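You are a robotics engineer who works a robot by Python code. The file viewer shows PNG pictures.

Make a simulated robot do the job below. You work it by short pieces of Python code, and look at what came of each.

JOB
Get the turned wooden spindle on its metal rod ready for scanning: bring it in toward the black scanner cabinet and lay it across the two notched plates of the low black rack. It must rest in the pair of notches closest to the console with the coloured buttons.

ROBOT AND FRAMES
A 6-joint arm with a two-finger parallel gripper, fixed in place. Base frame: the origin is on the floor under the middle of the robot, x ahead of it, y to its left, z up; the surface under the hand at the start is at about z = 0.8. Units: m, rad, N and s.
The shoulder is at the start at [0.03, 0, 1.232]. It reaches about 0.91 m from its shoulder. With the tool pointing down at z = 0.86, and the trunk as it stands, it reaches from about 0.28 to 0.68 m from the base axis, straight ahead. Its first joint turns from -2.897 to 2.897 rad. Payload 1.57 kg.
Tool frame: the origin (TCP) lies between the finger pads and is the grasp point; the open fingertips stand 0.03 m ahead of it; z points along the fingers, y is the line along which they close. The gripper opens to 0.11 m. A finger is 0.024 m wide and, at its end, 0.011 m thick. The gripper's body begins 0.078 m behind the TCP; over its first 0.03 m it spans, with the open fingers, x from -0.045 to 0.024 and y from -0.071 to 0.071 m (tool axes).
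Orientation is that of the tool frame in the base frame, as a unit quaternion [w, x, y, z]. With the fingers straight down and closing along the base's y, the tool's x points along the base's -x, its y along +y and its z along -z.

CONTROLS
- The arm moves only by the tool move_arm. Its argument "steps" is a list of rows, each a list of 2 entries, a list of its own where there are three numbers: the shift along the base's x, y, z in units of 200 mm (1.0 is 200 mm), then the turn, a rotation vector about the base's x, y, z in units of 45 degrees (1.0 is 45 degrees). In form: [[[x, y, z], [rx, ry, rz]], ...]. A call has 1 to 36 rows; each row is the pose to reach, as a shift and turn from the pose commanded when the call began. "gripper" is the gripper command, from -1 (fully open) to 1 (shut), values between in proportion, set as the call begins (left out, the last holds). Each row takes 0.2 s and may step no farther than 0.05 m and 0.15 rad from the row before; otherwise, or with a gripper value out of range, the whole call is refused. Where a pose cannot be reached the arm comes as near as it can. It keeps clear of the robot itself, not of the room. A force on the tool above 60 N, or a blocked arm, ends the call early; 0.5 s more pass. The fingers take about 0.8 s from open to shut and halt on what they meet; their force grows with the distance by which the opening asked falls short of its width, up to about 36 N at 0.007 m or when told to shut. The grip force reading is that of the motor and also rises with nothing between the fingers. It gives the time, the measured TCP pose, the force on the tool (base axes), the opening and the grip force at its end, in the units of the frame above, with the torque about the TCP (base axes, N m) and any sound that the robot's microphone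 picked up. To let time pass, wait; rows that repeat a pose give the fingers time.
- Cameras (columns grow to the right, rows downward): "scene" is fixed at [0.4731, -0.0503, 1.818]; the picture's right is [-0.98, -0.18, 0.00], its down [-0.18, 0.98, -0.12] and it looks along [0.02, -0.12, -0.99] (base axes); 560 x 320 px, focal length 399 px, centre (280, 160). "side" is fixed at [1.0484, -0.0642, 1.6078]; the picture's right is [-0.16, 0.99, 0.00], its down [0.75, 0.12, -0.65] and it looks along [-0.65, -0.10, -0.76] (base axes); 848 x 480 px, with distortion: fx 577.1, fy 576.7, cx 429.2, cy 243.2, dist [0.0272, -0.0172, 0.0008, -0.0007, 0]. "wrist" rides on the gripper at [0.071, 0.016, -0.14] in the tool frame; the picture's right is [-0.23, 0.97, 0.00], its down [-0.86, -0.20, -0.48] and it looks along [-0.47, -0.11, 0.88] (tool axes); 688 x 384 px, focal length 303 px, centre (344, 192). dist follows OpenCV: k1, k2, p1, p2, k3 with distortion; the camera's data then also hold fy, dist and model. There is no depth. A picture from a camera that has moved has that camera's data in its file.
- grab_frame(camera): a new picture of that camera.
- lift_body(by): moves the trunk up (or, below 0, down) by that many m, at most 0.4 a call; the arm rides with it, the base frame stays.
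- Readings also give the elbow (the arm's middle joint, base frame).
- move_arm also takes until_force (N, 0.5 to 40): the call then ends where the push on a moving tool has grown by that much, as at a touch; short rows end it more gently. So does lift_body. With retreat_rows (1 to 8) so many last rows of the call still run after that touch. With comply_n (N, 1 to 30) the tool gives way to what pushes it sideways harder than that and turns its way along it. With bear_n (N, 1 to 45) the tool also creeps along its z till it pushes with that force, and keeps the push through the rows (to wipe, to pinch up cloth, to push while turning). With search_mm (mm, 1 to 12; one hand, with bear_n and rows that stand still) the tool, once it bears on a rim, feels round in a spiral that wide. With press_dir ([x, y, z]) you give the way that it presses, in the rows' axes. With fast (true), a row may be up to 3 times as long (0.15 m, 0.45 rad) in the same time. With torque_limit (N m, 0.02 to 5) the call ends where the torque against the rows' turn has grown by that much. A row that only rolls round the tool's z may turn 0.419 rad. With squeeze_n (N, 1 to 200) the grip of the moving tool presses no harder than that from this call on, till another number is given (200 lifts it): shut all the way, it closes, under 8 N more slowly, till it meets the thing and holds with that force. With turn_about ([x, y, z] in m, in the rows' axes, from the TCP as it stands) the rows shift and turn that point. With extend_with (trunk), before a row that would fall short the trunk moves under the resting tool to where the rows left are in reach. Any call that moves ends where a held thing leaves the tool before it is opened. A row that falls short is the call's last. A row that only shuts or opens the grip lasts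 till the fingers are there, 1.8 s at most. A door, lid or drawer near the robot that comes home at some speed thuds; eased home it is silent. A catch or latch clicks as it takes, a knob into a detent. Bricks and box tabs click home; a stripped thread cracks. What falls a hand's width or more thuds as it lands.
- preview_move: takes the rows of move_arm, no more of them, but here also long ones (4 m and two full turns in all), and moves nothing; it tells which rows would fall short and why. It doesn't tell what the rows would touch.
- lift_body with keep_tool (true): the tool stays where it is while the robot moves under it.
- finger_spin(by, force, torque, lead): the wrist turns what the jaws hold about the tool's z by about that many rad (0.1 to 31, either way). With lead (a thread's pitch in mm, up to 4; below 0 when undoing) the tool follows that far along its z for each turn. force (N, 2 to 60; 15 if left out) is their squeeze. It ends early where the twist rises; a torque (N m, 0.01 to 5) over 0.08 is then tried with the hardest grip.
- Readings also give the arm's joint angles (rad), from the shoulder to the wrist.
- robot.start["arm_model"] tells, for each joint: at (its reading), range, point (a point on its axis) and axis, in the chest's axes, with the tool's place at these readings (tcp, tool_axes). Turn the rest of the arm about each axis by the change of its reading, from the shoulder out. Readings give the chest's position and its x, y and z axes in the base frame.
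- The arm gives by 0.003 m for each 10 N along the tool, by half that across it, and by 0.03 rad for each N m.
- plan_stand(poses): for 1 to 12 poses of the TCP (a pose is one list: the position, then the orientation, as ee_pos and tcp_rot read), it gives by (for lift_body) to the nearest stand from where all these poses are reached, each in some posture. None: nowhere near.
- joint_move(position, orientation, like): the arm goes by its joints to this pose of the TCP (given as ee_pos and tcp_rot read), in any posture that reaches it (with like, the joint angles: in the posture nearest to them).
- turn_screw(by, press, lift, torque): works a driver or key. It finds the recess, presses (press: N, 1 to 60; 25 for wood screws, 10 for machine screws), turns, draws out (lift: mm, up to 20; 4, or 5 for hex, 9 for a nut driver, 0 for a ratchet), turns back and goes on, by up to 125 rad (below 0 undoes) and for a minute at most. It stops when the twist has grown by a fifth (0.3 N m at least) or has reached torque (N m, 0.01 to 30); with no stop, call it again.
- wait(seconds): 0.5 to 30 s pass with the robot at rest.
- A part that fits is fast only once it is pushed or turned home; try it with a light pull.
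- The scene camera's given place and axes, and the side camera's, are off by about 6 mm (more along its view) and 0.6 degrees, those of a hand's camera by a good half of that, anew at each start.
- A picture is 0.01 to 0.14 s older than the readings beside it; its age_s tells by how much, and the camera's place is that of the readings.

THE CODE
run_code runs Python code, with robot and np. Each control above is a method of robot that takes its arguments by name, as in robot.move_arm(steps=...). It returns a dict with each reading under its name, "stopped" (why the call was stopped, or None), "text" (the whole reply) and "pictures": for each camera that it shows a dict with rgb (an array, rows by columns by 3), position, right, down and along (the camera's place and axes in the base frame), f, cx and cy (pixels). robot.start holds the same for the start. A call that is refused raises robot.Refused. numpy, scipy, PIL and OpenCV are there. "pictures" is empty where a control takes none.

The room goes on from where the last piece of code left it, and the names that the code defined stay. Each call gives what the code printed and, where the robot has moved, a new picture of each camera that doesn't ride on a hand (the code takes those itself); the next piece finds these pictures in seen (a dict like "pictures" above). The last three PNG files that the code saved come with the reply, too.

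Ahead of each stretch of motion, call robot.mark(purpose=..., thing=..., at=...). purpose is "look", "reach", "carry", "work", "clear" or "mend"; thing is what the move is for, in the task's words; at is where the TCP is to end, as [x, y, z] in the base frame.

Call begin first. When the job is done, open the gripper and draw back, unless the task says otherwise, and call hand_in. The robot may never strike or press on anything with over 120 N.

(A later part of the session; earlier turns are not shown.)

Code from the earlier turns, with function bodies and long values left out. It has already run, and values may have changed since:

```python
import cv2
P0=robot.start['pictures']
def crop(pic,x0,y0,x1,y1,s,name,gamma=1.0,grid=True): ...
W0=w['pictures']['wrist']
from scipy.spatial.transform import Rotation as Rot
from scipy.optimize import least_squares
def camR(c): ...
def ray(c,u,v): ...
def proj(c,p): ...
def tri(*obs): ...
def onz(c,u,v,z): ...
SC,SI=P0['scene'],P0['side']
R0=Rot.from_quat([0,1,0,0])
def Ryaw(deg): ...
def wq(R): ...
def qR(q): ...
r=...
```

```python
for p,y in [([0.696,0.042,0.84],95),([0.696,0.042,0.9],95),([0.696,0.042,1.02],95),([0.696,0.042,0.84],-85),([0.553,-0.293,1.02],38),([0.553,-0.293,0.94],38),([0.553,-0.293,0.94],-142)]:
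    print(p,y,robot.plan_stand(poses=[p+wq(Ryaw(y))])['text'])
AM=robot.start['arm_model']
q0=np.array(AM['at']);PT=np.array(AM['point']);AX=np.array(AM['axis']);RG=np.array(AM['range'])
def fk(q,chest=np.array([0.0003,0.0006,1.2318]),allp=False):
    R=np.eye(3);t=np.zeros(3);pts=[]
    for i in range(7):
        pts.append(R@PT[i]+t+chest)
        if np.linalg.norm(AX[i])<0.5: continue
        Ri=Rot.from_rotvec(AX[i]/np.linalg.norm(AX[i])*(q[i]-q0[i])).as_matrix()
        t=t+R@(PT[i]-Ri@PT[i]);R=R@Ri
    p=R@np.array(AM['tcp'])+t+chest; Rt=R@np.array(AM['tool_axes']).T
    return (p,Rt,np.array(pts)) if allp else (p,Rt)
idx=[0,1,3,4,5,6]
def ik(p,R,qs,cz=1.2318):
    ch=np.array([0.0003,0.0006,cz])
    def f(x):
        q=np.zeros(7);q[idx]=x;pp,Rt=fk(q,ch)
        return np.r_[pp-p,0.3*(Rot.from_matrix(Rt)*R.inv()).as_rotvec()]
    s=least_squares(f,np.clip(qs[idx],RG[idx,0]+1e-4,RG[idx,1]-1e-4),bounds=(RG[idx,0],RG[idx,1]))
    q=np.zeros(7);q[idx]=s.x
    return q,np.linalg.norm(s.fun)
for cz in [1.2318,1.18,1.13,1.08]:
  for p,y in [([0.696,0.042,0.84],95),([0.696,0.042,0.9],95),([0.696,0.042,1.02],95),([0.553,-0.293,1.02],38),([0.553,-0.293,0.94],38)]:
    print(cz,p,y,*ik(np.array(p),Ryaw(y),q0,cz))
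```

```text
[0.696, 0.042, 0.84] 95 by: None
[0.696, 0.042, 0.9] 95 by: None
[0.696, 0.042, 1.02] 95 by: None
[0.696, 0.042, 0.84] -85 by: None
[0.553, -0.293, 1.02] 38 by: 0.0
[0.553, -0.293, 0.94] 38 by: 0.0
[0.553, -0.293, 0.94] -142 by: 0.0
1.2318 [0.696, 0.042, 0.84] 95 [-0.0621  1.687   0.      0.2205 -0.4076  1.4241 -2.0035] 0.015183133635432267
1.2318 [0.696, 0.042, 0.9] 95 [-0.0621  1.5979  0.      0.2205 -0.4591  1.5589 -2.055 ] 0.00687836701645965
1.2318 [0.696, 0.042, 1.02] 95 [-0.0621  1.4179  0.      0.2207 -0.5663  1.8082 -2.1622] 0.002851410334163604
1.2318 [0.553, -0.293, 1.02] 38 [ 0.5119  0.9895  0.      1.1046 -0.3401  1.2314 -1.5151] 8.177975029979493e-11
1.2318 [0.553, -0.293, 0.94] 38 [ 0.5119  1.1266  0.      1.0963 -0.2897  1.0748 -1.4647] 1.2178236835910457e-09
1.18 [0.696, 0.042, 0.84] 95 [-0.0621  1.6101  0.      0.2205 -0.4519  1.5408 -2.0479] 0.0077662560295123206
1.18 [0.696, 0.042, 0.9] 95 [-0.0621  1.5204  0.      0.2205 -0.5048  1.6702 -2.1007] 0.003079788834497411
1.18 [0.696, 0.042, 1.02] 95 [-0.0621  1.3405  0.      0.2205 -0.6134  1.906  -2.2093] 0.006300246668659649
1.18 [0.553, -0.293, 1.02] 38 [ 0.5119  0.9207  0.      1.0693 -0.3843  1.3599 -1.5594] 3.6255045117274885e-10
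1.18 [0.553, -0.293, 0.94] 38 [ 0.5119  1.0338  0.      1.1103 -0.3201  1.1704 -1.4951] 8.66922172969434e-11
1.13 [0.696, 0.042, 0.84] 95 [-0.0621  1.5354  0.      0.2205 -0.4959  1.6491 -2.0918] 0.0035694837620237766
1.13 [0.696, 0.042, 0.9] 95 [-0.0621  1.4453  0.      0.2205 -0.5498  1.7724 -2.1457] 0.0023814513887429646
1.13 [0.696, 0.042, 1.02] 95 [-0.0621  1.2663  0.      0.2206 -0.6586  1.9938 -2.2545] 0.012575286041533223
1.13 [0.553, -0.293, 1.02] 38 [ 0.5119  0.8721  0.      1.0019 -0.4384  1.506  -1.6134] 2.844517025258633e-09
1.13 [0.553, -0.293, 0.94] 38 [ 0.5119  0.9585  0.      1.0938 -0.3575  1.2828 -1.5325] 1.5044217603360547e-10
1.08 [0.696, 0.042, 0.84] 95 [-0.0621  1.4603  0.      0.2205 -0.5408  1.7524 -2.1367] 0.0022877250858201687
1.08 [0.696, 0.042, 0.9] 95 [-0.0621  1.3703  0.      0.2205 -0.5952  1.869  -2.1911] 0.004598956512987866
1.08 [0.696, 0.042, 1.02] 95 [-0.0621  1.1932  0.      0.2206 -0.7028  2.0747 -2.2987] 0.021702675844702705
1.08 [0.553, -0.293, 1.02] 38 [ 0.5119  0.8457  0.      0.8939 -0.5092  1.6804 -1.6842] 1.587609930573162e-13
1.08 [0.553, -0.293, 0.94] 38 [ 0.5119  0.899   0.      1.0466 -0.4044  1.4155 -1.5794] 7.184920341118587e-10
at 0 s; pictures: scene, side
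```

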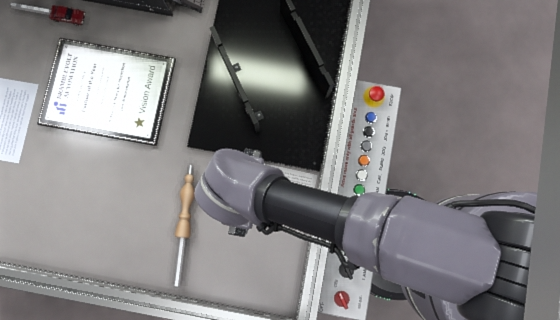

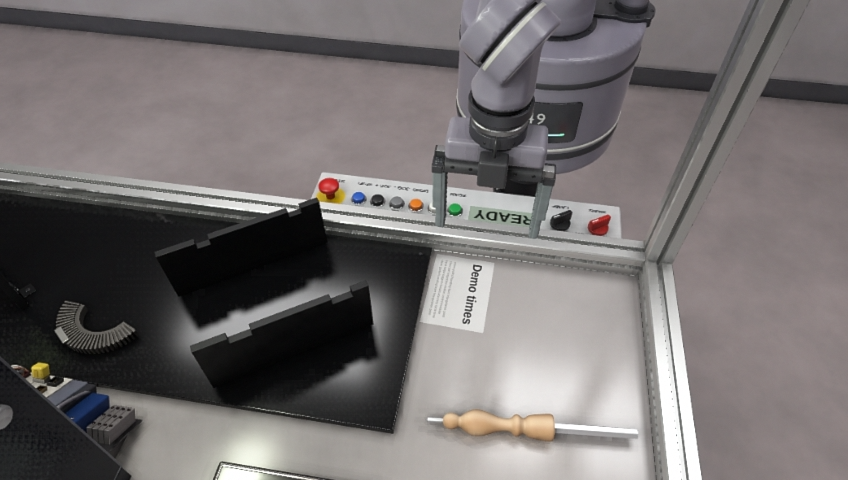

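```python
S0=robot.start
def toolpt(S,p): return np.array(S['ee_pos'])+qR(S['tcp_rot']).apply(p)
for sy in (-1,1):
    for sx in (-1,1):
        p=toolpt(S0,[0.012*sx,0.055*sy,0.03]); print(sx,sy,proj(SI,p),proj(W0,p))
for tilt in [6,8,10]:
  for cz in [1.2318,1.17]:
    R=Ryaw(95.2)*Rot.from_euler('x',tilt,degrees=True)
    if R.apply([0,0,1])[0]<0: R=Ryaw(95.2)*Rot.from_euler('x',-tilt,degrees=True);sg=-1
    else: sg=1
    print(tilt,sg,cz,*ik(np.array([0.693,0.042,0.84]),R,q0,cz),robot.plan_stand(poses=[[0.693,0.042,0.84]+wq(R)])['text'])
crop(W0,200,150,280,240,10,'a.png',0.8)
crop(W0,410,105,500,195,10,'b.png',0.8)
crop(SC,270,0,345,105,10,'c.png',0.55)
```

```text
-1 -1 [445.4851 234.4163] [263.8303 194.8852]
1 -1 [447.9888 221.1717] [249.9661 161.3089]
-1 1 [530.186  244.4696] [435.5234 158.653 ]
1 1 [530.9932 230.8134] [431.8729 120.4161]
6 1 1.2318 [-0.0612  1.546   0.      0.5324 -0.3011  1.123  -1.9071] 1.934396161250773e-09 by: None
6 1 1.17 [-0.0612  1.3697  0.      0.7051 -0.3025  1.1273 -1.9085] 1.6872215668467264e-10 by: None
8 1 1.2318 [-0.0608  1.489   0.      0.6607 -0.2598  0.9952 -1.8694] 8.212160746470758e-09 by: None
8 1 1.17 [-0.0608  1.3281  0.      0.7992 -0.268   1.0221 -1.8773] 4.4794367494678524e-13 by: None
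10 1 1.2318 [-0.0604  1.4473  0.      0.7582 -0.2257  0.8871 -1.8395] 2.955010488719801e-11 by: -0.1
10 1 1.17 [-0.0604  1.2937  0.      0.8794 -0.2372  0.9256 -1.8504] 8.31486187431916e-09 by: -0.1
at 0 s; pictures: scene, side, a.png, b.png, c.png
```

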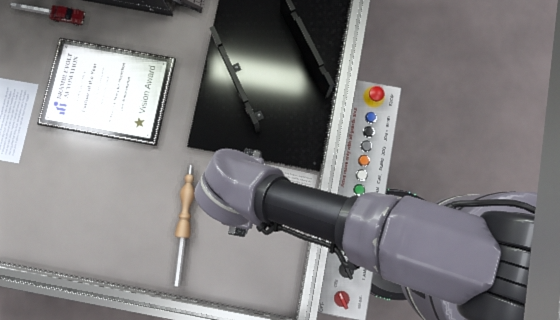

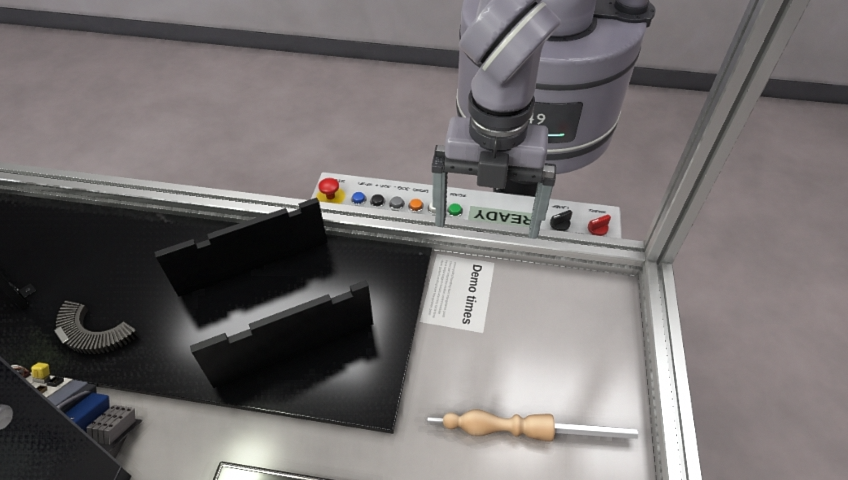

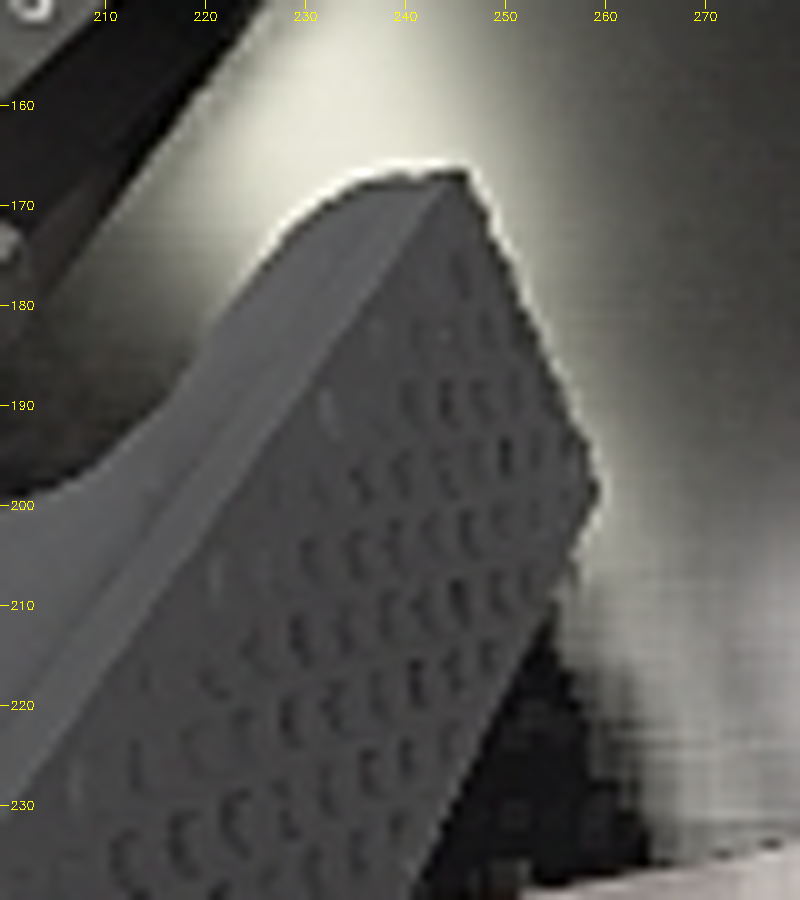

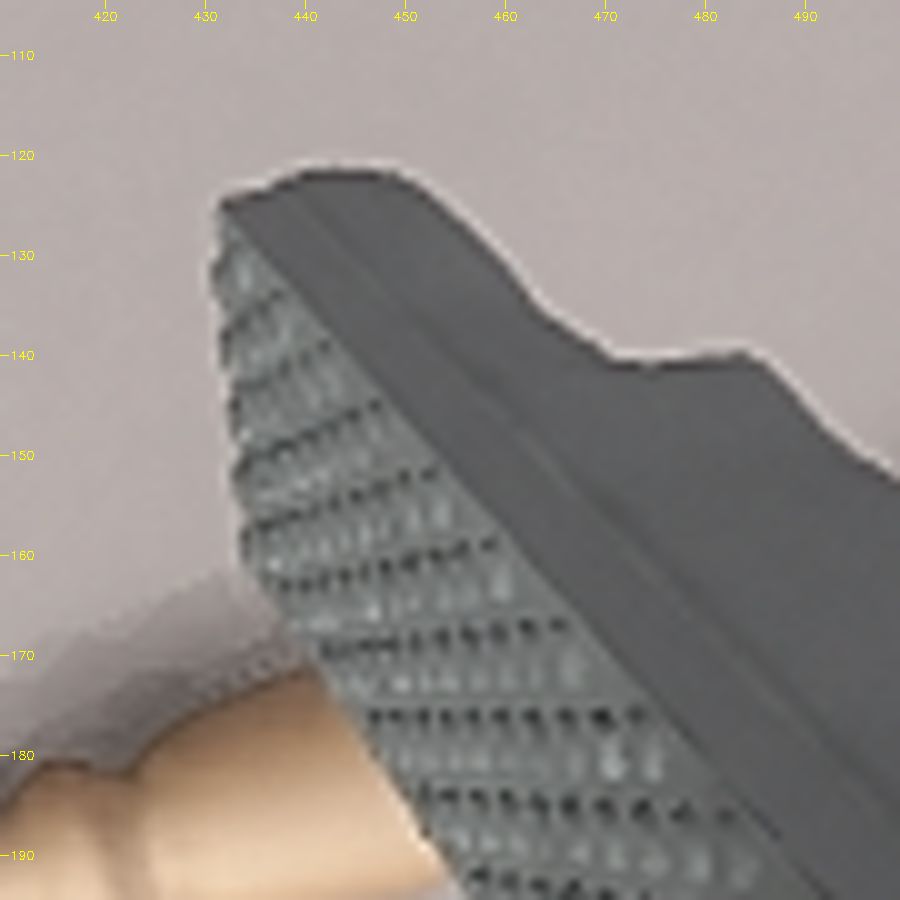

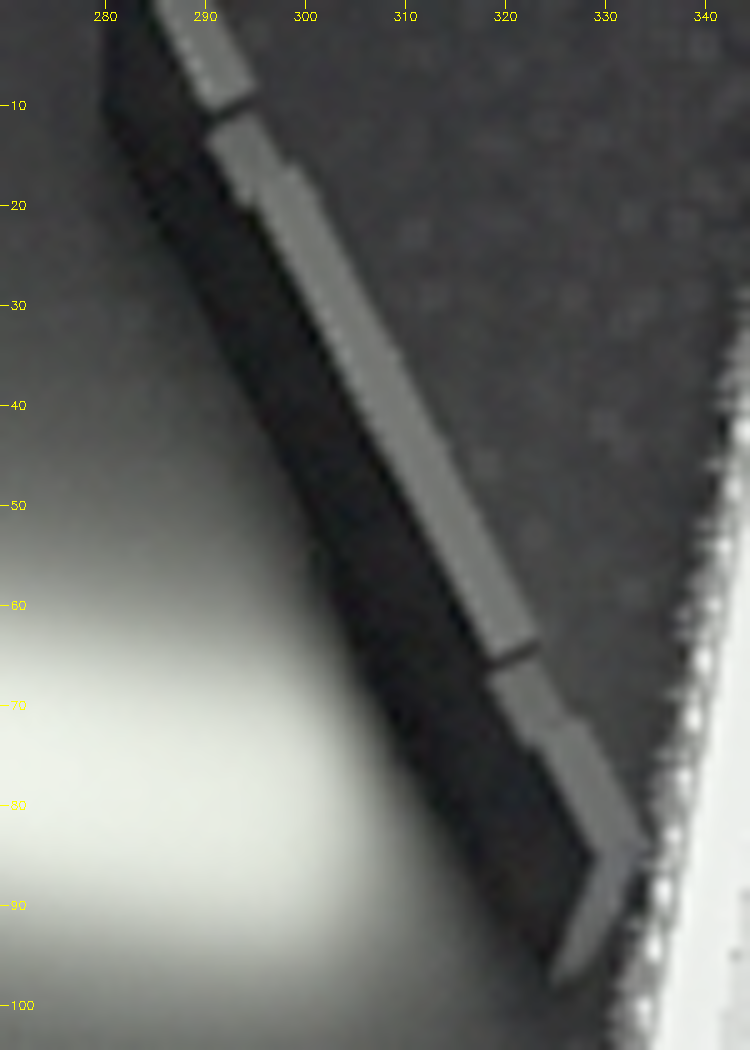

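```python
# ---- bundle adjustment ----
views={'sc':(SC,None),'si':(SI,None),'w0':(W0,S0)}
obs={ # name: {view:(u,v)}
'thin':{'sc':(190.3,164.3),'si':(427,420),'w0':(336.8,211.5)},
'ball':{'sc':(188.7,178.3),'si':(450.3,420.3),'w0':(357.5,206.8)},
'ring':{'sc':(184.3,215.7),'si':(516,424.7),'w0':(417.8,190.3)},
'thick':{'sc':(175.8,286),'si':(637.3,433.5),'w0':(536.5,157)},
'mat':{'sc':(187,146),'si':(393,432.5),'w0':(312.7,226.5)},
'green':{'sc':(359,188.7),'si':(454.5,208)},
'blue':{'sc':(370.7,117),'si':(358,197)},
'orange':{'sc':(363.5,160),'si':(415.5,204)},
'bolt1':{'sc':(258.5,114.3),'w0':(202.5,149.3)},
'bolt2':{'sc':(236,66.5),'w0':(157.5,213)},
'pap1':{'si':(484,332.7),'w0':(353.8,93.5)},
'pap2':{'si':(420.3,322),'w0':(278.3,108.7)},
'F_end_n':{'sc':(257.8,121.3),'si':(365.3,279.3),'w0':(192.7,166.7)},
'F_end_f':{'sc':(253.5,123.7),'si':(368,285.3),'w0':(201.5,172.7)},
'F_Al_n':{'sc':(247.2,99.7),'si':(328,293.5),'w0':(168,200.7)},
'F_Al_f':{'sc':(242.9,101.8),'si':(330.7,299.3),'w0':(177,206.7)},
'F_Ar_n':{'si':(349.3,285.3),'w0':(181.3,183)},
'F_Alb_f':{'si':(332,304.2),'w0':(181,202)},
'F_bot_f':{'si':(372.7,324.3),'w0':(232.7,139.5)},
'F_Bl_n':{'sc':(221.3,42.7),'si':(224.3,332.3),'w0':(116.3,275)},
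'N_end_n':{'sc':(334,83.3),'si':(316.2,197)},
'N_end_f':{'sc':(329.3,85.3),'si':(318.5,201.5)},
'N_Al_n':{'sc':(323,63.2),'si':(285,207.5)},
'N_Al_f':{'sc':(318.5,65.3),'si':(287.3,212.3)},
'N_Ar_n':{'sc':(327.5,71),'si':(298,203.2)},
'N_Arb_f':{'sc':(322,74.3),'si':(301.2,212.3)},
'N_Alb_f':{'sc':(318,66.8),'si':(289,217)},
'N_Bl_n':{'sc':(295,8.3),'si':(192.7,238.5)},
}
tips=[('w0',S0,1,-1,246,166.5),('w0',S0,-1,-1,259.5,199),('w0',S0,1,1,431.3,124.5),('w0',S0,-1,1,433.5,161),('si',S0,-1,-1,443,226),('si',S0,-1,1,529,237.5)]
def adj(name,x):
    c,S=views[name];c=dict(c)
    k=0 if name.startswith('sc') else 6 if name.startswith('si') else 12
    d=x[k:k+6];R=camR(c)
    c['position']=np.array(c['position'])+R.T@d[:3]
    R=Rot.from_rotvec(d[3:]).as_matrix()@R
    c['right'],c['down'],c['along']=R
    c['cx']-=0.5;c['cy']-=0.5
    return c
extra=lambda P:[]
def BA(verbose=True):
    names=list(obs)
    X0=np.array([tri(*[(views[v][0],*uv) for v,uv in obs[n].items()])[0] for n in names])
    sig=np.r_[[.004,.004,.008],[.007]*3,[.004,.004,.008],[.007]*3,[.002,.002,.004],[.004]*3]
    def res(x,rep=False):
        C={v:adj(v,x) for v in views};P=dict(zip(names,x[20:].reshape(-1,3)))
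        r=list(x[:18]/sig)+[x[18]/0.001,x[19]/0.003]
        for n in names:
            for v,uv in obs[n].items():
                e=proj(C[v],P[n])-uv; r+=list(e/0.6)
                if rep and abs(e).max()>1.0: print('res',n,v,e)
        for v,S,sx,sy,u,vv in tips:
            e=proj(C[v],toolpt(S,[(0.012+x[18])*sx,S['width']/2*sy,0.03+x[19]]))-[u,vv]; r+=list(e/1.0)
            if rep: print('tip',v,sx,sy,e)
        zt=[P[n][2] for n in names if n[:2] in('F_','N_') and 'b' not in n]
        r+=list((np.array(zt)-np.mean(zt))/0.001)
        r+=list(extra(P))
        return np.array(r)
    s=least_squares(res,np.r_[np.zeros(20),X0.ravel()],loss='soft_l1',f_scale=2,x_scale=0.01)
    x=s.x;res(x,verbose);P=dict(zip(names,x[20:].reshape(-1,3)))
    sd=np.sqrt(np.diag(np.linalg.inv(s.jac.T@s.jac)))
    if verbose:
        print(x[:6],x[6:12],x[12:18],x[18:20],s.cost)
        for i,n in enumerate(names): print(n,P[n],sd[20+3*i:23+3*i])
    return x,P
xb,PP=BA()
def rows_to(cmd,poses):
    p0,Rc=cmd
    return [[((np.array(p)-p0)/0.2).tolist(),((R*Rc.inv()).as_rotvec()/(np.pi/4)).tolist()] for p,R in poses]
cmd=(np.array(S0['ee_pos']),qR(S0['tcp_rot']))
def Rg(yaw,tilt): return Ryaw(yaw)*Rot.from_euler('x',tilt,degrees=True)
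for t in (5,7,9):
    print(t,robot.preview_move(steps=rows_to(cmd,[([0.68,0.042,0.93],Rg(95,t)),([0.693,0.042,0.835],Rg(95,t))]))['text'])
```

```text
tip w0 1 -1 [ 0.1036 -0.1742]
tip w0 -1 -1 [ 0.3669 -0.4194]
tip w0 1 1 [-0.8312  0.039 ]
tip w0 -1 1 [0.7085 0.4223]
tip si -1 -1 [0.5312 0.3543]
tip si -1 1 [-0.4357 -0.5039]
[-0.0011 -0.0005  0.0083 -0.0013  0.0004  0.0032] [ 0.0019  0.0028  0.0013  0.0057 -0.0005  0.0071] [ 0.0016 -0.0012 -0.0003  0.0001  0.0017 -0.0031] [-0.0005 -0.0037] 14.528610894460225
thin [ 0.7125 -0.1164  0.8174] [0.0016 0.0012 0.0041]
ball [ 0.709  -0.0831  0.8212] [0.0016 0.0011 0.0041]
ring [0.7006 0.009  0.8227] [0.0016 0.0011 0.004 ]
thick [0.6854 0.1753 0.824 ] [0.0016 0.0019 0.0041]
mat [ 0.7349 -0.1617  0.8103] [0.0018 0.0014 0.0042]
green [ 0.288  -0.1342  0.8129] [0.0028 0.0017 0.0056]
blue [ 0.2871 -0.3223  0.8098] [0.0029 0.0027 0.0057]
orange [ 0.2879 -0.209   0.8107] [0.0028 0.002  0.0056]
bolt1 [ 0.5707 -0.2756  0.8129] [0.0017 0.0031 0.0065]
bolt2 [ 0.6504 -0.3883  0.8169] [0.0022 0.0036 0.0056]
pap1 [ 0.5476 -0.0518  0.804 ] [0.0011 0.0011 0.0044]
pap2 [ 0.5436 -0.1557  0.8027] [0.0011 0.0013 0.0045]
F_end_n [ 0.5588 -0.2343  0.9199] [0.001  0.0014 0.0034]
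F_end_f [ 0.5676 -0.2282  0.9195] [0.001  0.0014 0.0034]
F_Al_n [ 0.5915 -0.2813  0.9192] [0.0011 0.0017 0.0034]
F_Al_f [ 0.6008 -0.2749  0.9194] [0.0011 0.0017 0.0034]
F_Ar_n [ 0.5735 -0.2548  0.9202] [0.0011 0.0016 0.0034]
F_Alb_f [ 0.601  -0.2753  0.9082] [0.0012 0.0017 0.0035]
F_bot_f [ 0.5672 -0.2286  0.8129] [0.0012 0.0017 0.0044]
F_Bl_n [ 0.6778 -0.4034  0.9193] [0.0016 0.0025 0.0035]
N_end_n [ 0.4034 -0.3553  0.9193] [0.0018 0.0024 0.0035]
N_end_f [ 0.4131 -0.3486  0.9194] [0.0017 0.0023 0.0035]
N_Al_n [ 0.4361 -0.3983  0.9195] [0.0017 0.0026 0.0035]
N_Al_f [ 0.4457 -0.3913  0.9195] [0.0017 0.0025 0.0035]
N_Ar_n [ 0.4228 -0.3809  0.9195] [0.0017 0.0025 0.0035]
N_Arb_f [ 0.4333 -0.3739  0.9098] [0.002  0.0026 0.0043]
N_Alb_f [ 0.4456 -0.3909  0.9083] [0.002  0.0027 0.0043]
N_Bl_n [ 0.5241 -0.5182  0.9194] [0.0019 0.0033 0.0035]
5 every row is in reach
7 every row is in reach
9 every row is in reach
at 0 s; pictures: scene, side
```

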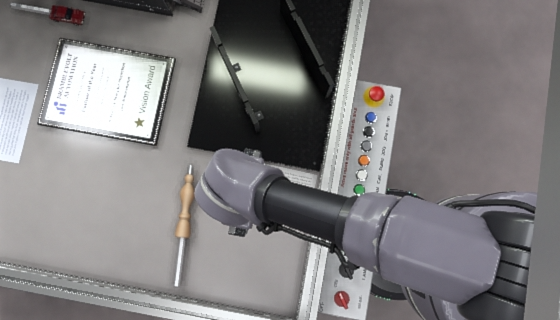

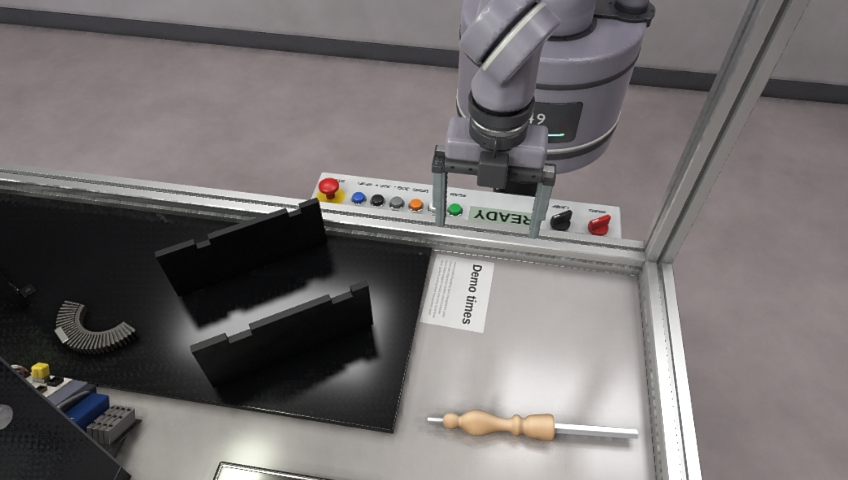

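```python
from scipy.spatial.transform import Slerp
def ease(n): 
    t=np.arange(1,n+1)/n; return 0.35*t+0.65*(3*t*t-2*t**3)
def bez(pts,t):
    pts=[np.array(p,float) for p in pts]
    while len(pts)>1: pts=[a*(1-t)+b*t for a,b in zip(pts,pts[1:])]
    return pts[0]
def path(pts,Ra,Rb,n):
    sl=Slerp([0,1],Rot.concatenate([Ra,Rb]))
    return [(bez(pts,t),sl(min(t,1))) for t in ease(n)]
def go(poses,**kw):
    global cmd
    r=robot.move_arm(steps=rows_to(cmd,poses),**kw)
    cmd=(np.array(poses[-1][0]),poses[-1][1]) if not r['stopped'] else (np.array(r['ee_pos']),qR(r['tcp_rot']))
    print(r['text']);return r
RG1=Rg(95.3,7);zt=RG1.apply([0,0,1])
axp=np.array([0.6977,0.0429,0.821])
hov=axp-zt*0.085
ps=path([cmd[0],hov-zt*0.09+[-0.02,-0.01,0],hov],cmd[1],RG1,16)
print(robot.preview_move(steps=rows_to(cmd,ps))['text'])
robot.mark(purpose='reach',thing='wooden spindle',at=hov.tolist())
S1=go(ps,gripper=-0.1)
W1=robot.grab_frame(camera='wrist')['pictures']['wrist']
crop(W1,0,0,688,384,2,'a.png')
```

```text
every row is in reach
t: 3.7
ee_pos: [0.6869, 0.0422, 0.9067]
tcp_rot: [-0.046, 0.738, -0.672, 0.042]
force: [0.6, -0.8, -0.4]
moment: [0.0, -0.02, -0.01]
width: 0.0602
finger_force: 0.0
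joint angles: [-0.063, 1.311, 0.0, 0.82, -0.274, 1.037, -1.883]
elbow: [0.3708, 0.0233, 1.2857]
joints allow a turn about the tool's z of: [4.887, -1.047]
trunk travel left (down, up): [-0.225, 0.365]
chest position: [0.0002, 0.0007, 1.2318]
chest axes: [[1.0, 0.0, 0.0001], [0.0, 1.0, -0.0001], [-0.0001, 0.0001, 1.0]]
at 4 s; pictures: scene, side, a.png
```

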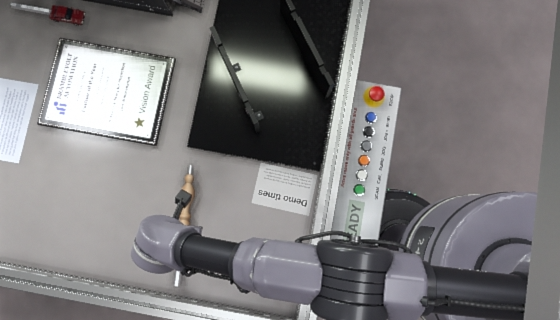

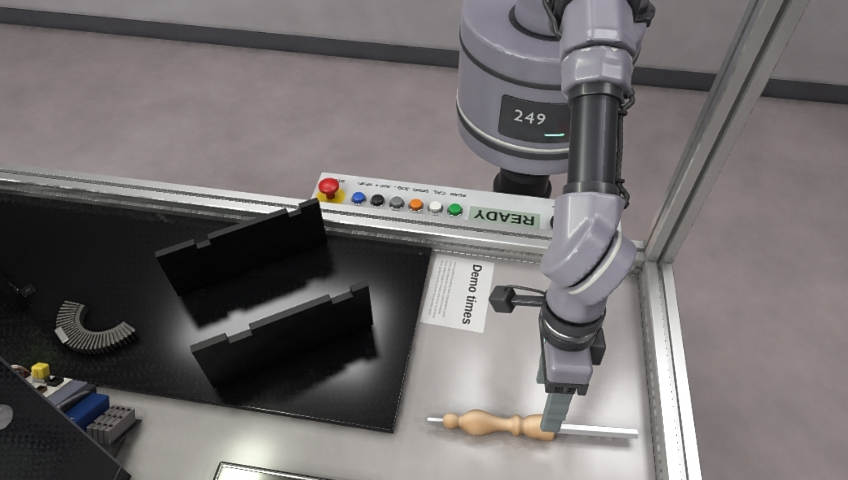

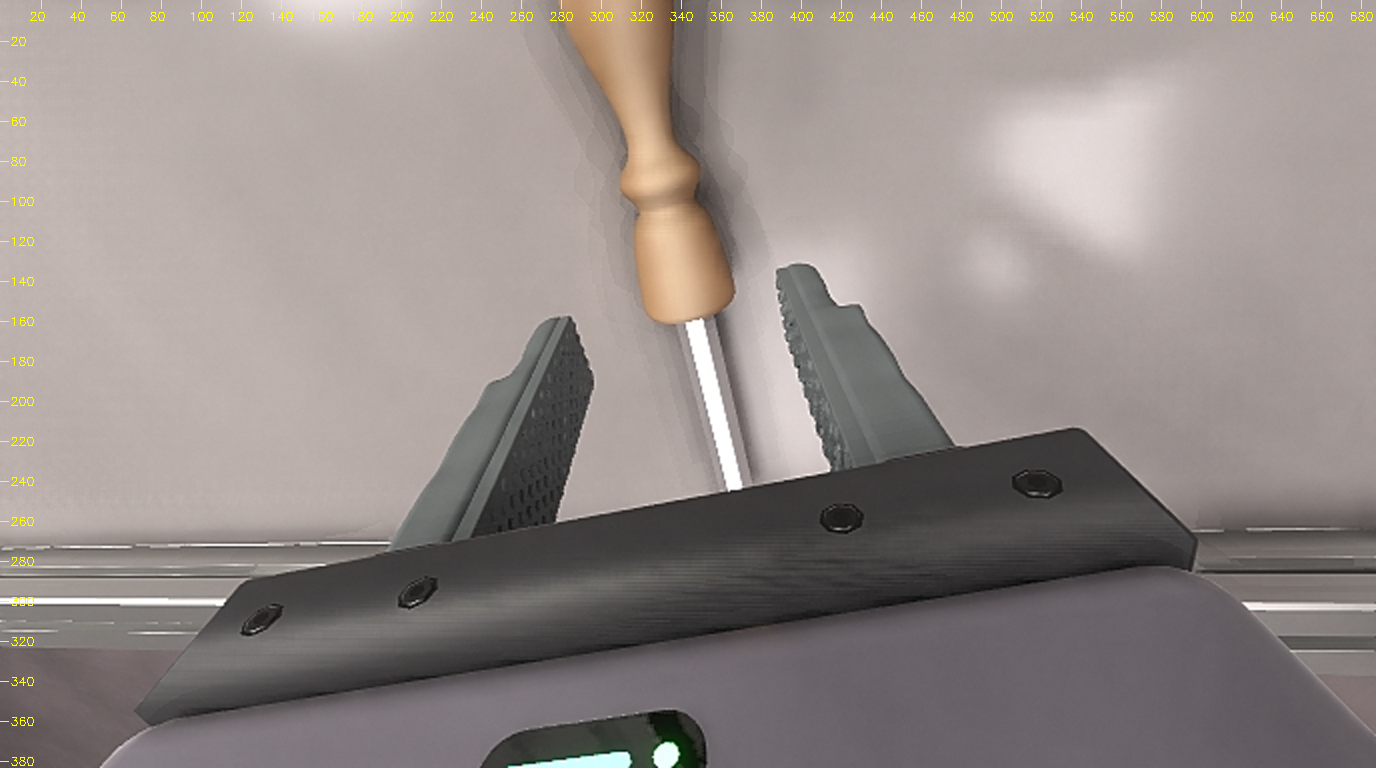

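```python
P1=dict(seen)
views['w1']=(W1,S1)
c=adj('w1',xb)
for n in ['ring','thick']: print(n,proj(c,PP[n]))
print(proj(c,axp))
crop(W1,270,50,420,260,6,'a.png')
crop(P1['side'],490,340,600,450,9,'b.png')
for sx in (-1,1):
  for sy in (-1,1): print(sx,sy,proj(adj('si',xb),toolpt(S1,[0.0115*sx,0.0301*sy,0.0263])),proj(c,toolpt(S1,[0.0115*sx,0.0301*sy,0.0263])))
```

```text
ring [331.7185  90.0087]
thick [373.8375 264.8092]
[342.6324 134.1359]
-1 -1 [558.2906 424.5266] [300.3172 192.4763]
-1 1 [553.9239 384.6153] [395.6519 172.3529]
1 -1 [540.3544 423.2408] [288.8021 159.2738]
1 1 [537.0143 383.4604] [389.6195 136.6544]
at 4 s; pictures: a.png, b.png
```

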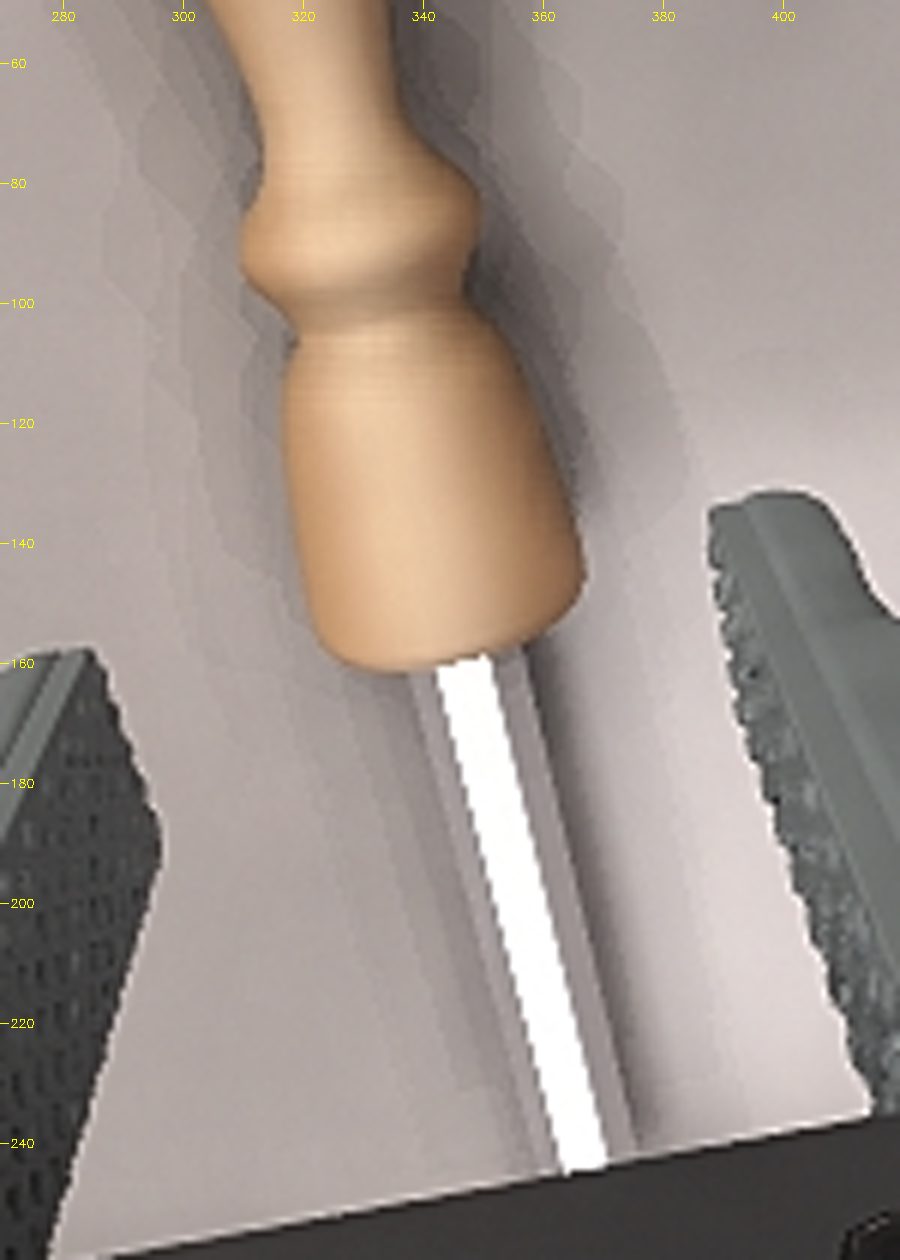

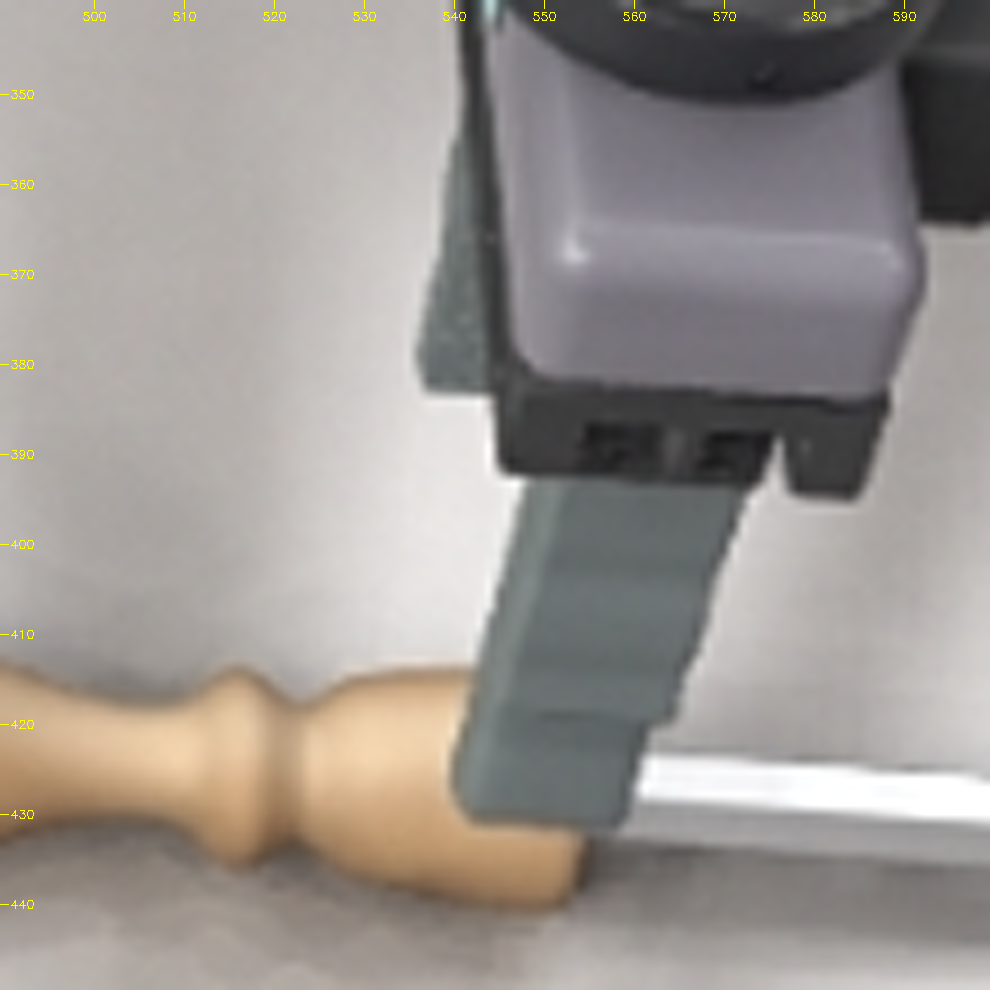

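```python
for W,S in((W0,S0),(W1,S1)):
    R=qR(S['tcp_rot']);print(S['ee_pos'],S['tcp_rot'],R.inv().apply(np.array(W['position'])-S['ee_pos']),'\n',R.inv().apply(camR(W)))
obs['ring']['w1']=(329.7,88.3)
obs['wend']={'sc':(182.2,234.5),'si':(550.5,427.1),'w1':(344.5,149.5)}
tips+= [('w1',S1,1,-1,285,157.7),('w1',S1,-1,-1,296.7,191),('w1',S1,1,1,387.5,134.3),('si',S1,1,1,536.5,383)]
xb,PP=BA()
```

```text
[0.5379, -0.0671, 1.0745] [0.001, 0.0, 1.0, 0.0] [ 0.069   0.0167 -0.1406] 
 [[-0.2275  0.9737 -0.0017]
 [-0.8546 -0.2005 -0.4791]
 [-0.4668 -0.1075  0.8778]]
[0.6869, 0.0422, 0.9067] [-0.046, 0.738, -0.672, 0.042] [ 0.0704  0.015  -0.1404] 
 [[-0.2261  0.9742 -0.0023]
 [-0.8554 -0.1996 -0.4779]
 [-0.466  -0.1061  0.8784]]
tip w0 1 -1 [-1.4051 -1.2379]
tip w0 -1 -1 [-0.768  -0.8579]
tip w0 1 1 [-1.7927 -1.2778]
tip w0 -1 1 [-0.0897 -0.1031]
tip si -1 -1 [0.4326 0.1176]
tip si -1 1 [-0.4622 -0.8538]
tip w1 1 -1 [2.3854 0.531 ]
tip w1 -1 -1 [2.4955 0.9837]
tip w1 1 1 [0.9934 1.1819]
tip si 1 1 [0.5804 0.0209]
[-0.0013 -0.0004  0.0087 -0.0014  0.0009  0.0024] [ 0.0019  0.0027  0.0016  0.0063 -0.0006  0.0057] [ 0.0027 -0.0009  0.0001  0.0012  0.004  -0.0029] [-0.0003 -0.0039] 25.99502395928378
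thin [ 0.7131 -0.1165  0.818 ] [0.0011 0.0009 0.0036]
ball [ 0.7096 -0.0832  0.8217] [0.001  0.0008 0.0036]
ring [0.7013 0.0085 0.8229] [0.0007 0.0005 0.0035]
thick [0.6863 0.175  0.824 ] [0.001  0.0013 0.0036]
mat [ 0.7354 -0.1618  0.811 ] [0.0012 0.0011 0.0037]
green [ 0.289  -0.1339  0.8131] [0.0026 0.0016 0.0051]
blue [ 0.288  -0.3218  0.8103] [0.0028 0.0024 0.0052]
orange [ 0.2889 -0.2086  0.811 ] [0.0027 0.0019 0.0052]
bolt1 [ 0.5713 -0.2752  0.814 ] [0.0016 0.0029 0.0062]
bolt2 [ 0.6507 -0.3877  0.8184] [0.0019 0.0033 0.0051]
pap1 [ 0.5484 -0.0519  0.8044] [0.0009 0.0009 0.0039]
pap2 [ 0.5444 -0.1556  0.8032] [0.001  0.0011 0.004 ]
F_end_n [ 0.5594 -0.234   0.9204] [0.0009 0.0012 0.0031]
F_end_f [ 0.5683 -0.2279  0.9201] [0.0009 0.0011 0.0031]
F_Al_n [ 0.592  -0.281   0.9198] [0.001  0.0014 0.0031]
F_Al_f [ 0.6013 -0.2746  0.92  ] [0.001  0.0013 0.0031]
F_Ar_n [ 0.5741 -0.2545  0.9208] [0.0009 0.0013 0.0031]
F_Alb_f [ 0.6015 -0.275   0.9088] [0.001  0.0014 0.0032]
F_bot_f [ 0.5679 -0.2285  0.8136] [0.001  0.0014 0.0039]
F_Bl_n [ 0.6782 -0.4031  0.9202] [0.0013 0.0019 0.0032]
N_end_n [ 0.4041 -0.3548  0.9199] [0.0017 0.002  0.0032]
N_end_f [ 0.4138 -0.348   0.92  ] [0.0017 0.002  0.0032]
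N_Al_n [ 0.4367 -0.3977  0.9201] [0.0017 0.0022 0.0032]
N_Al_f [ 0.4463 -0.3907  0.9201] [0.0017 0.0021 0.0032]
N_Ar_n [ 0.4234 -0.3803  0.9201] [0.0017 0.0021 0.0032]
N_Arb_f [ 0.434  -0.3734  0.9104] [0.002  0.0022 0.004 ]
N_Alb_f [ 0.4462 -0.3904  0.9089] [0.002  0.0023 0.004 ]
N_Bl_n [ 0.5244 -0.5176  0.92  ] [0.0018 0.0027 0.0032]
wend [0.6971 0.0554 0.8233] [0.0007 0.0009 0.0035]
at 4 s; pictures: none, as the robot has not moved
```

```python
axp=np.array([0.6981,0.0440,0.822])
gp=axp-zt*0.0165
robot.mark(purpose='reach',thing='wooden spindle',at=gp.tolist())
S2=go(path([cmd[0],gp],RG1,RG1,7))
W2=robot.grab_frame(camera='wrist')['pictures']['wrist']
crop(W2,150,0,550,300,3,'a.png')
crop(robot.grab_frame(camera='side')['pictures']['side'],480,370,620,470,8,'b.png')
```

```text
t: 5.6
ee_pos: [0.696, 0.0437, 0.8381]
tcp_rot: [-0.045, 0.737, -0.673, 0.042]
force: [0.5, 0.0, 0.5]
moment: [-0.02, 0.01, 0.02]
width: 0.0602
finger_force: 0.1
joint angles: [-0.065, 1.55, 0.0, 0.534, -0.291, 1.094, -1.897]
elbow: [0.3733, 0.02, 1.2055]
joints allow a turn about the tool's z of: [4.887, -1.047]
trunk travel left (down, up): [-0.225, 0.365]
chest position: [0.0003, 0.0007, 1.2318]
chest axes: [[1.0, 0.0, 0.0], [0.0, 1.0, -0.0001], [0.0, 0.0001, 1.0]]
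at 6 s; pictures: scene, side, a.png, b.png
```

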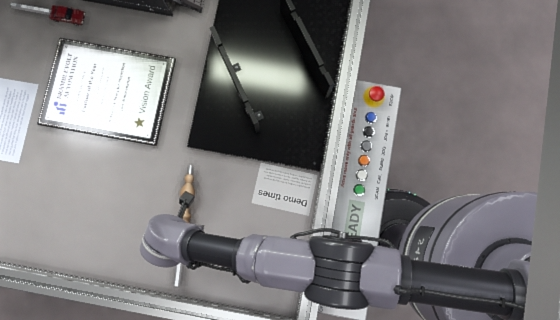

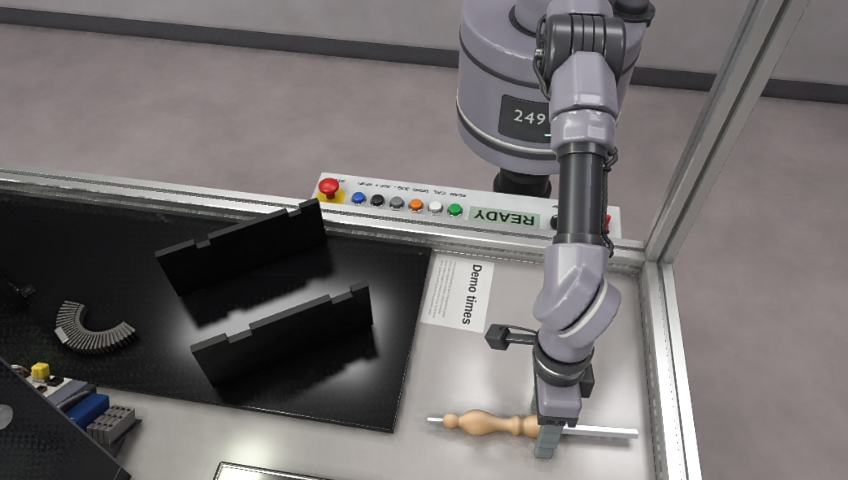

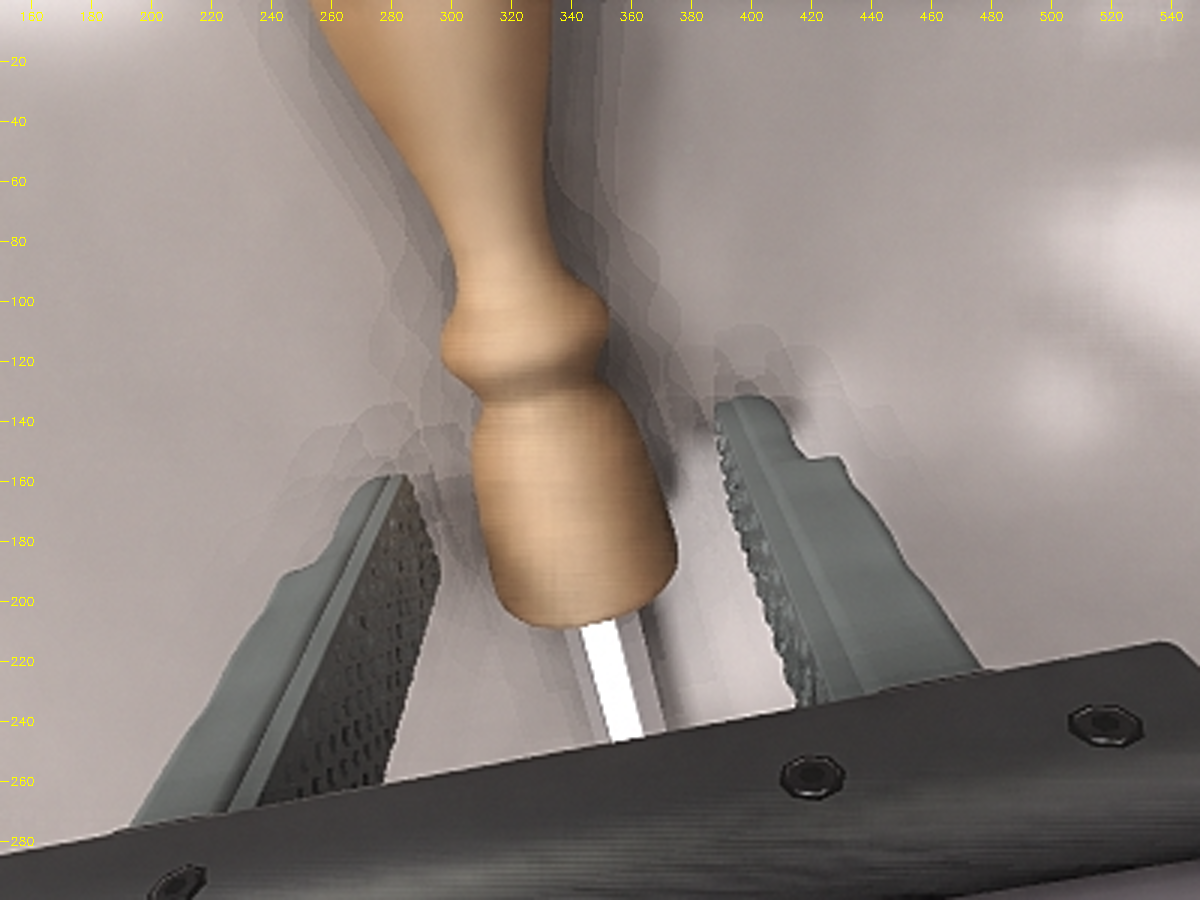

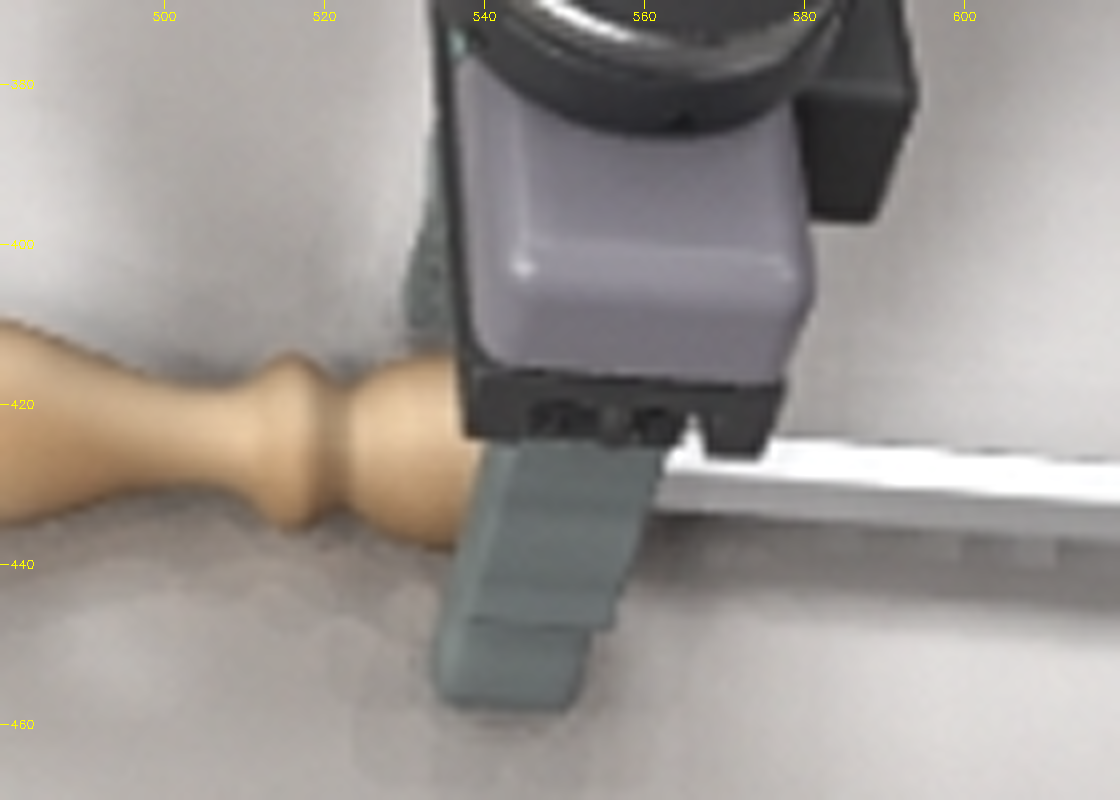

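```python
P2=dict(seen)
views['w2']=(W2,S2)
obs['ring']['w2']=(324.7,111)
obs['wend']['w2']=(344.7,191.5)
# wrist fingertip points: use the fixed mount instead of the noisy TCP reading
mount_p=np.array([0.0706,0.0159,-0.1403]);mount_R=np.mean([qR(S['tcp_rot']).inv().apply(camR(W)) for W,S in((W0,S0),(W1,S1),(W2,S2))],0)
mount_R=Rot.from_matrix(mount_R).as_matrix()
def S_from_cam(W,width):
    R=Rot.from_matrix(camR(W).T@mount_R)
    return {'ee_pos':np.array(W['position'])-R.apply(mount_p),'tcp_rot':wq(R),'width':width}
T0,T1,T2=S_from_cam(W0,0.11),S_from_cam(W1,0.0602),S_from_cam(W2,0.0602)
print(T0,T1,T2)
tips=[(v,({id(S0):T0,id(S1):T1}[id(S)] if v[0]=='w' else S),*rest) for v,S,*rest in tips]
tips+=[('si',S2,1,1,530.5,410.5)]
xb,PP=BA()
for n in ['thin','ball','ring','wend','thick']: print(n,qR(T2['tcp_rot']).inv().apply(PP[n]-T2['ee_pos']))
```

```text
{'ee_pos': array([ 0.5395, -0.0663,  1.0749]), 'tcp_rot': [0.001228935554433805, 0.0009542185336964862, 0.9999987394669114, 0.00031662119489873604], 'width': 0.11} {'ee_pos': array([0.6876, 0.0424, 0.9069]), 'tcp_rot': [-0.04523276251370321, 0.7378396246776027, -0.6721626587085147, 0.04176177305735771], 'width': 0.0602} {'ee_pos': array([0.6986, 0.0435, 0.8374]), 'tcp_rot': [-0.04580539602587381, 0.73778057229812, -0.6721320772087056, 0.042663375645652396], 'width': 0.0602}
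res ring w1 [-1.7844 -0.3131]
res ring w2 [1.1239 0.2465]
res wend w1 [-1.96   -0.1611]
res wend w2 [1.1659 0.0795]
tip w0 1 -1 [-0.0519 -0.4271]
tip w0 -1 -1 [ 0.2733 -0.4218]
tip w0 1 1 [-0.9612  0.2205]
tip w0 -1 1 [0.6038 0.9407]
tip si -1 -1 [0.4773 0.0569]
tip si -1 1 [-0.6349 -0.9582]
tip w1 1 -1 [ 0.4347 -0.4917]
tip w1 -1 -1 [ 0.5289 -0.2999]
tip w1 1 1 [-1.2211  0.2993]
tip si 1 1 [ 0.4976 -0.3636]
tip si 1 1 [ 0.4535 -0.1179]
[-0.0017 -0.0004  0.0076 -0.0016  0.0011  0.0024] [ 0.0019  0.0027  0.0001  0.0067 -0.0004  0.0055] [ 0.0037 -0.      0.0003  0.0002  0.006  -0.0021] [-0.0004 -0.0034] 29.145551818913066
thin [ 0.7138 -0.1166  0.8176] [0.001  0.0008 0.0031]
ball [ 0.7104 -0.0833  0.8212] [0.0009 0.0008 0.0031]
ring [0.7023 0.0088 0.8226] [0.0006 0.0005 0.0029]
thick [0.687  0.1753 0.8232] [0.0009 0.0011 0.0031]
mat [ 0.7362 -0.162   0.8106] [0.0011 0.001  0.0032]
green [ 0.2893 -0.1339  0.8128] [0.0025 0.0016 0.0047]
blue [ 0.2883 -0.3221  0.81  ] [0.0026 0.0022 0.0049]
orange [ 0.2892 -0.2087  0.8108] [0.0025 0.0018 0.0047]
bolt1 [ 0.5718 -0.2754  0.8142] [0.0015 0.0028 0.006 ]
bolt2 [ 0.6513 -0.388   0.8187] [0.0019 0.0031 0.0048]
pap1 [ 0.549  -0.0519  0.804 ] [0.0008 0.0009 0.0034]
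pap2 [ 0.545  -0.1558  0.8029] [0.0009 0.001  0.0035]
F_end_n [ 0.5601 -0.2341  0.9205] [0.0008 0.001  0.0028]
F_end_f [ 0.569  -0.228   0.9201] [0.0008 0.001  0.0028]
F_Al_n [ 0.5928 -0.2812  0.9199] [0.0009 0.0012 0.0028]
F_Al_f [ 0.6021 -0.2747  0.9201] [0.0009 0.0011 0.0028]
F_Ar_n [ 0.5748 -0.2546  0.9208] [0.0009 0.0011 0.0028]
F_Alb_f [ 0.6023 -0.2752  0.9089] [0.001  0.0012 0.0029]
F_bot_f [ 0.5685 -0.2288  0.8134] [0.001  0.0012 0.0034]
F_Bl_n [ 0.679  -0.4035  0.9203] [0.0013 0.0016 0.0028]
N_end_n [ 0.4046 -0.355   0.92  ] [0.0016 0.0018 0.003 ]
N_end_f [ 0.4143 -0.3483  0.9201] [0.0016 0.0018 0.0029]
N_Al_n [ 0.4372 -0.3981  0.9202] [0.0016 0.0019 0.003 ]
N_Al_f [ 0.4468 -0.3911  0.9201] [0.0016 0.0019 0.0029]
N_Ar_n [ 0.4239 -0.3807  0.9201] [0.0016 0.0019 0.003 ]
N_Arb_f [ 0.4345 -0.3737  0.9104] [0.0019 0.002  0.0038]
N_Alb_f [ 0.4467 -0.3907  0.9089] [0.0019 0.0021 0.0038]
N_Bl_n [ 0.525  -0.5182  0.9201] [0.0017 0.0022 0.003 ]
wend [0.6982 0.0557 0.8237] [0.0006 0.0008 0.0028]
thin [0.1608 0.0022 0.0199]
ball [0.1273 0.0021 0.0162]
ring [0.0348 0.0014 0.0148]
wend [-0.0122  0.001   0.0136]
thick [-0.1323  0.0011  0.0139]
at 6 s; pictures: none, as the robot has not moved
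```

```python
robot.mark(purpose='reach',thing='wooden spindle',at=cmd[0].tolist())
S3=go([cmd],gripper=1)
W3=robot.grab_frame(camera='wrist')['pictures']['wrist']
crop(W3,150,0,550,300,3,'a.png')
```

```text
t: 6.7
ee_pos: [0.6968, 0.043, 0.8371]
tcp_rot: [-0.045, 0.737, -0.673, 0.042]
force: [-0.8, 0.5, 0.6]
mean force: [0.12, 0.06, -0.05]
moment: [-0.05, 0.0, 0.0]
width: 0.0357
finger_force: 36.3
joint angles: [-0.065, 1.552, 0.0, 0.532, -0.291, 1.094, -1.897]
elbow: [0.3715, 0.0212, 1.2027]
joints allow a turn about the tool's z of: [4.887, -1.047]
trunk travel left (down, up): [-0.225, 0.365]
chest position: [0.0003, 0.0006, 1.2318]
chest axes: [[1.0, 0.0, 0.0], [0.0, 1.0, 0.0], [0.0, 0.0, 1.0]]
at 7 s; pictures: scene, side, a.png
```

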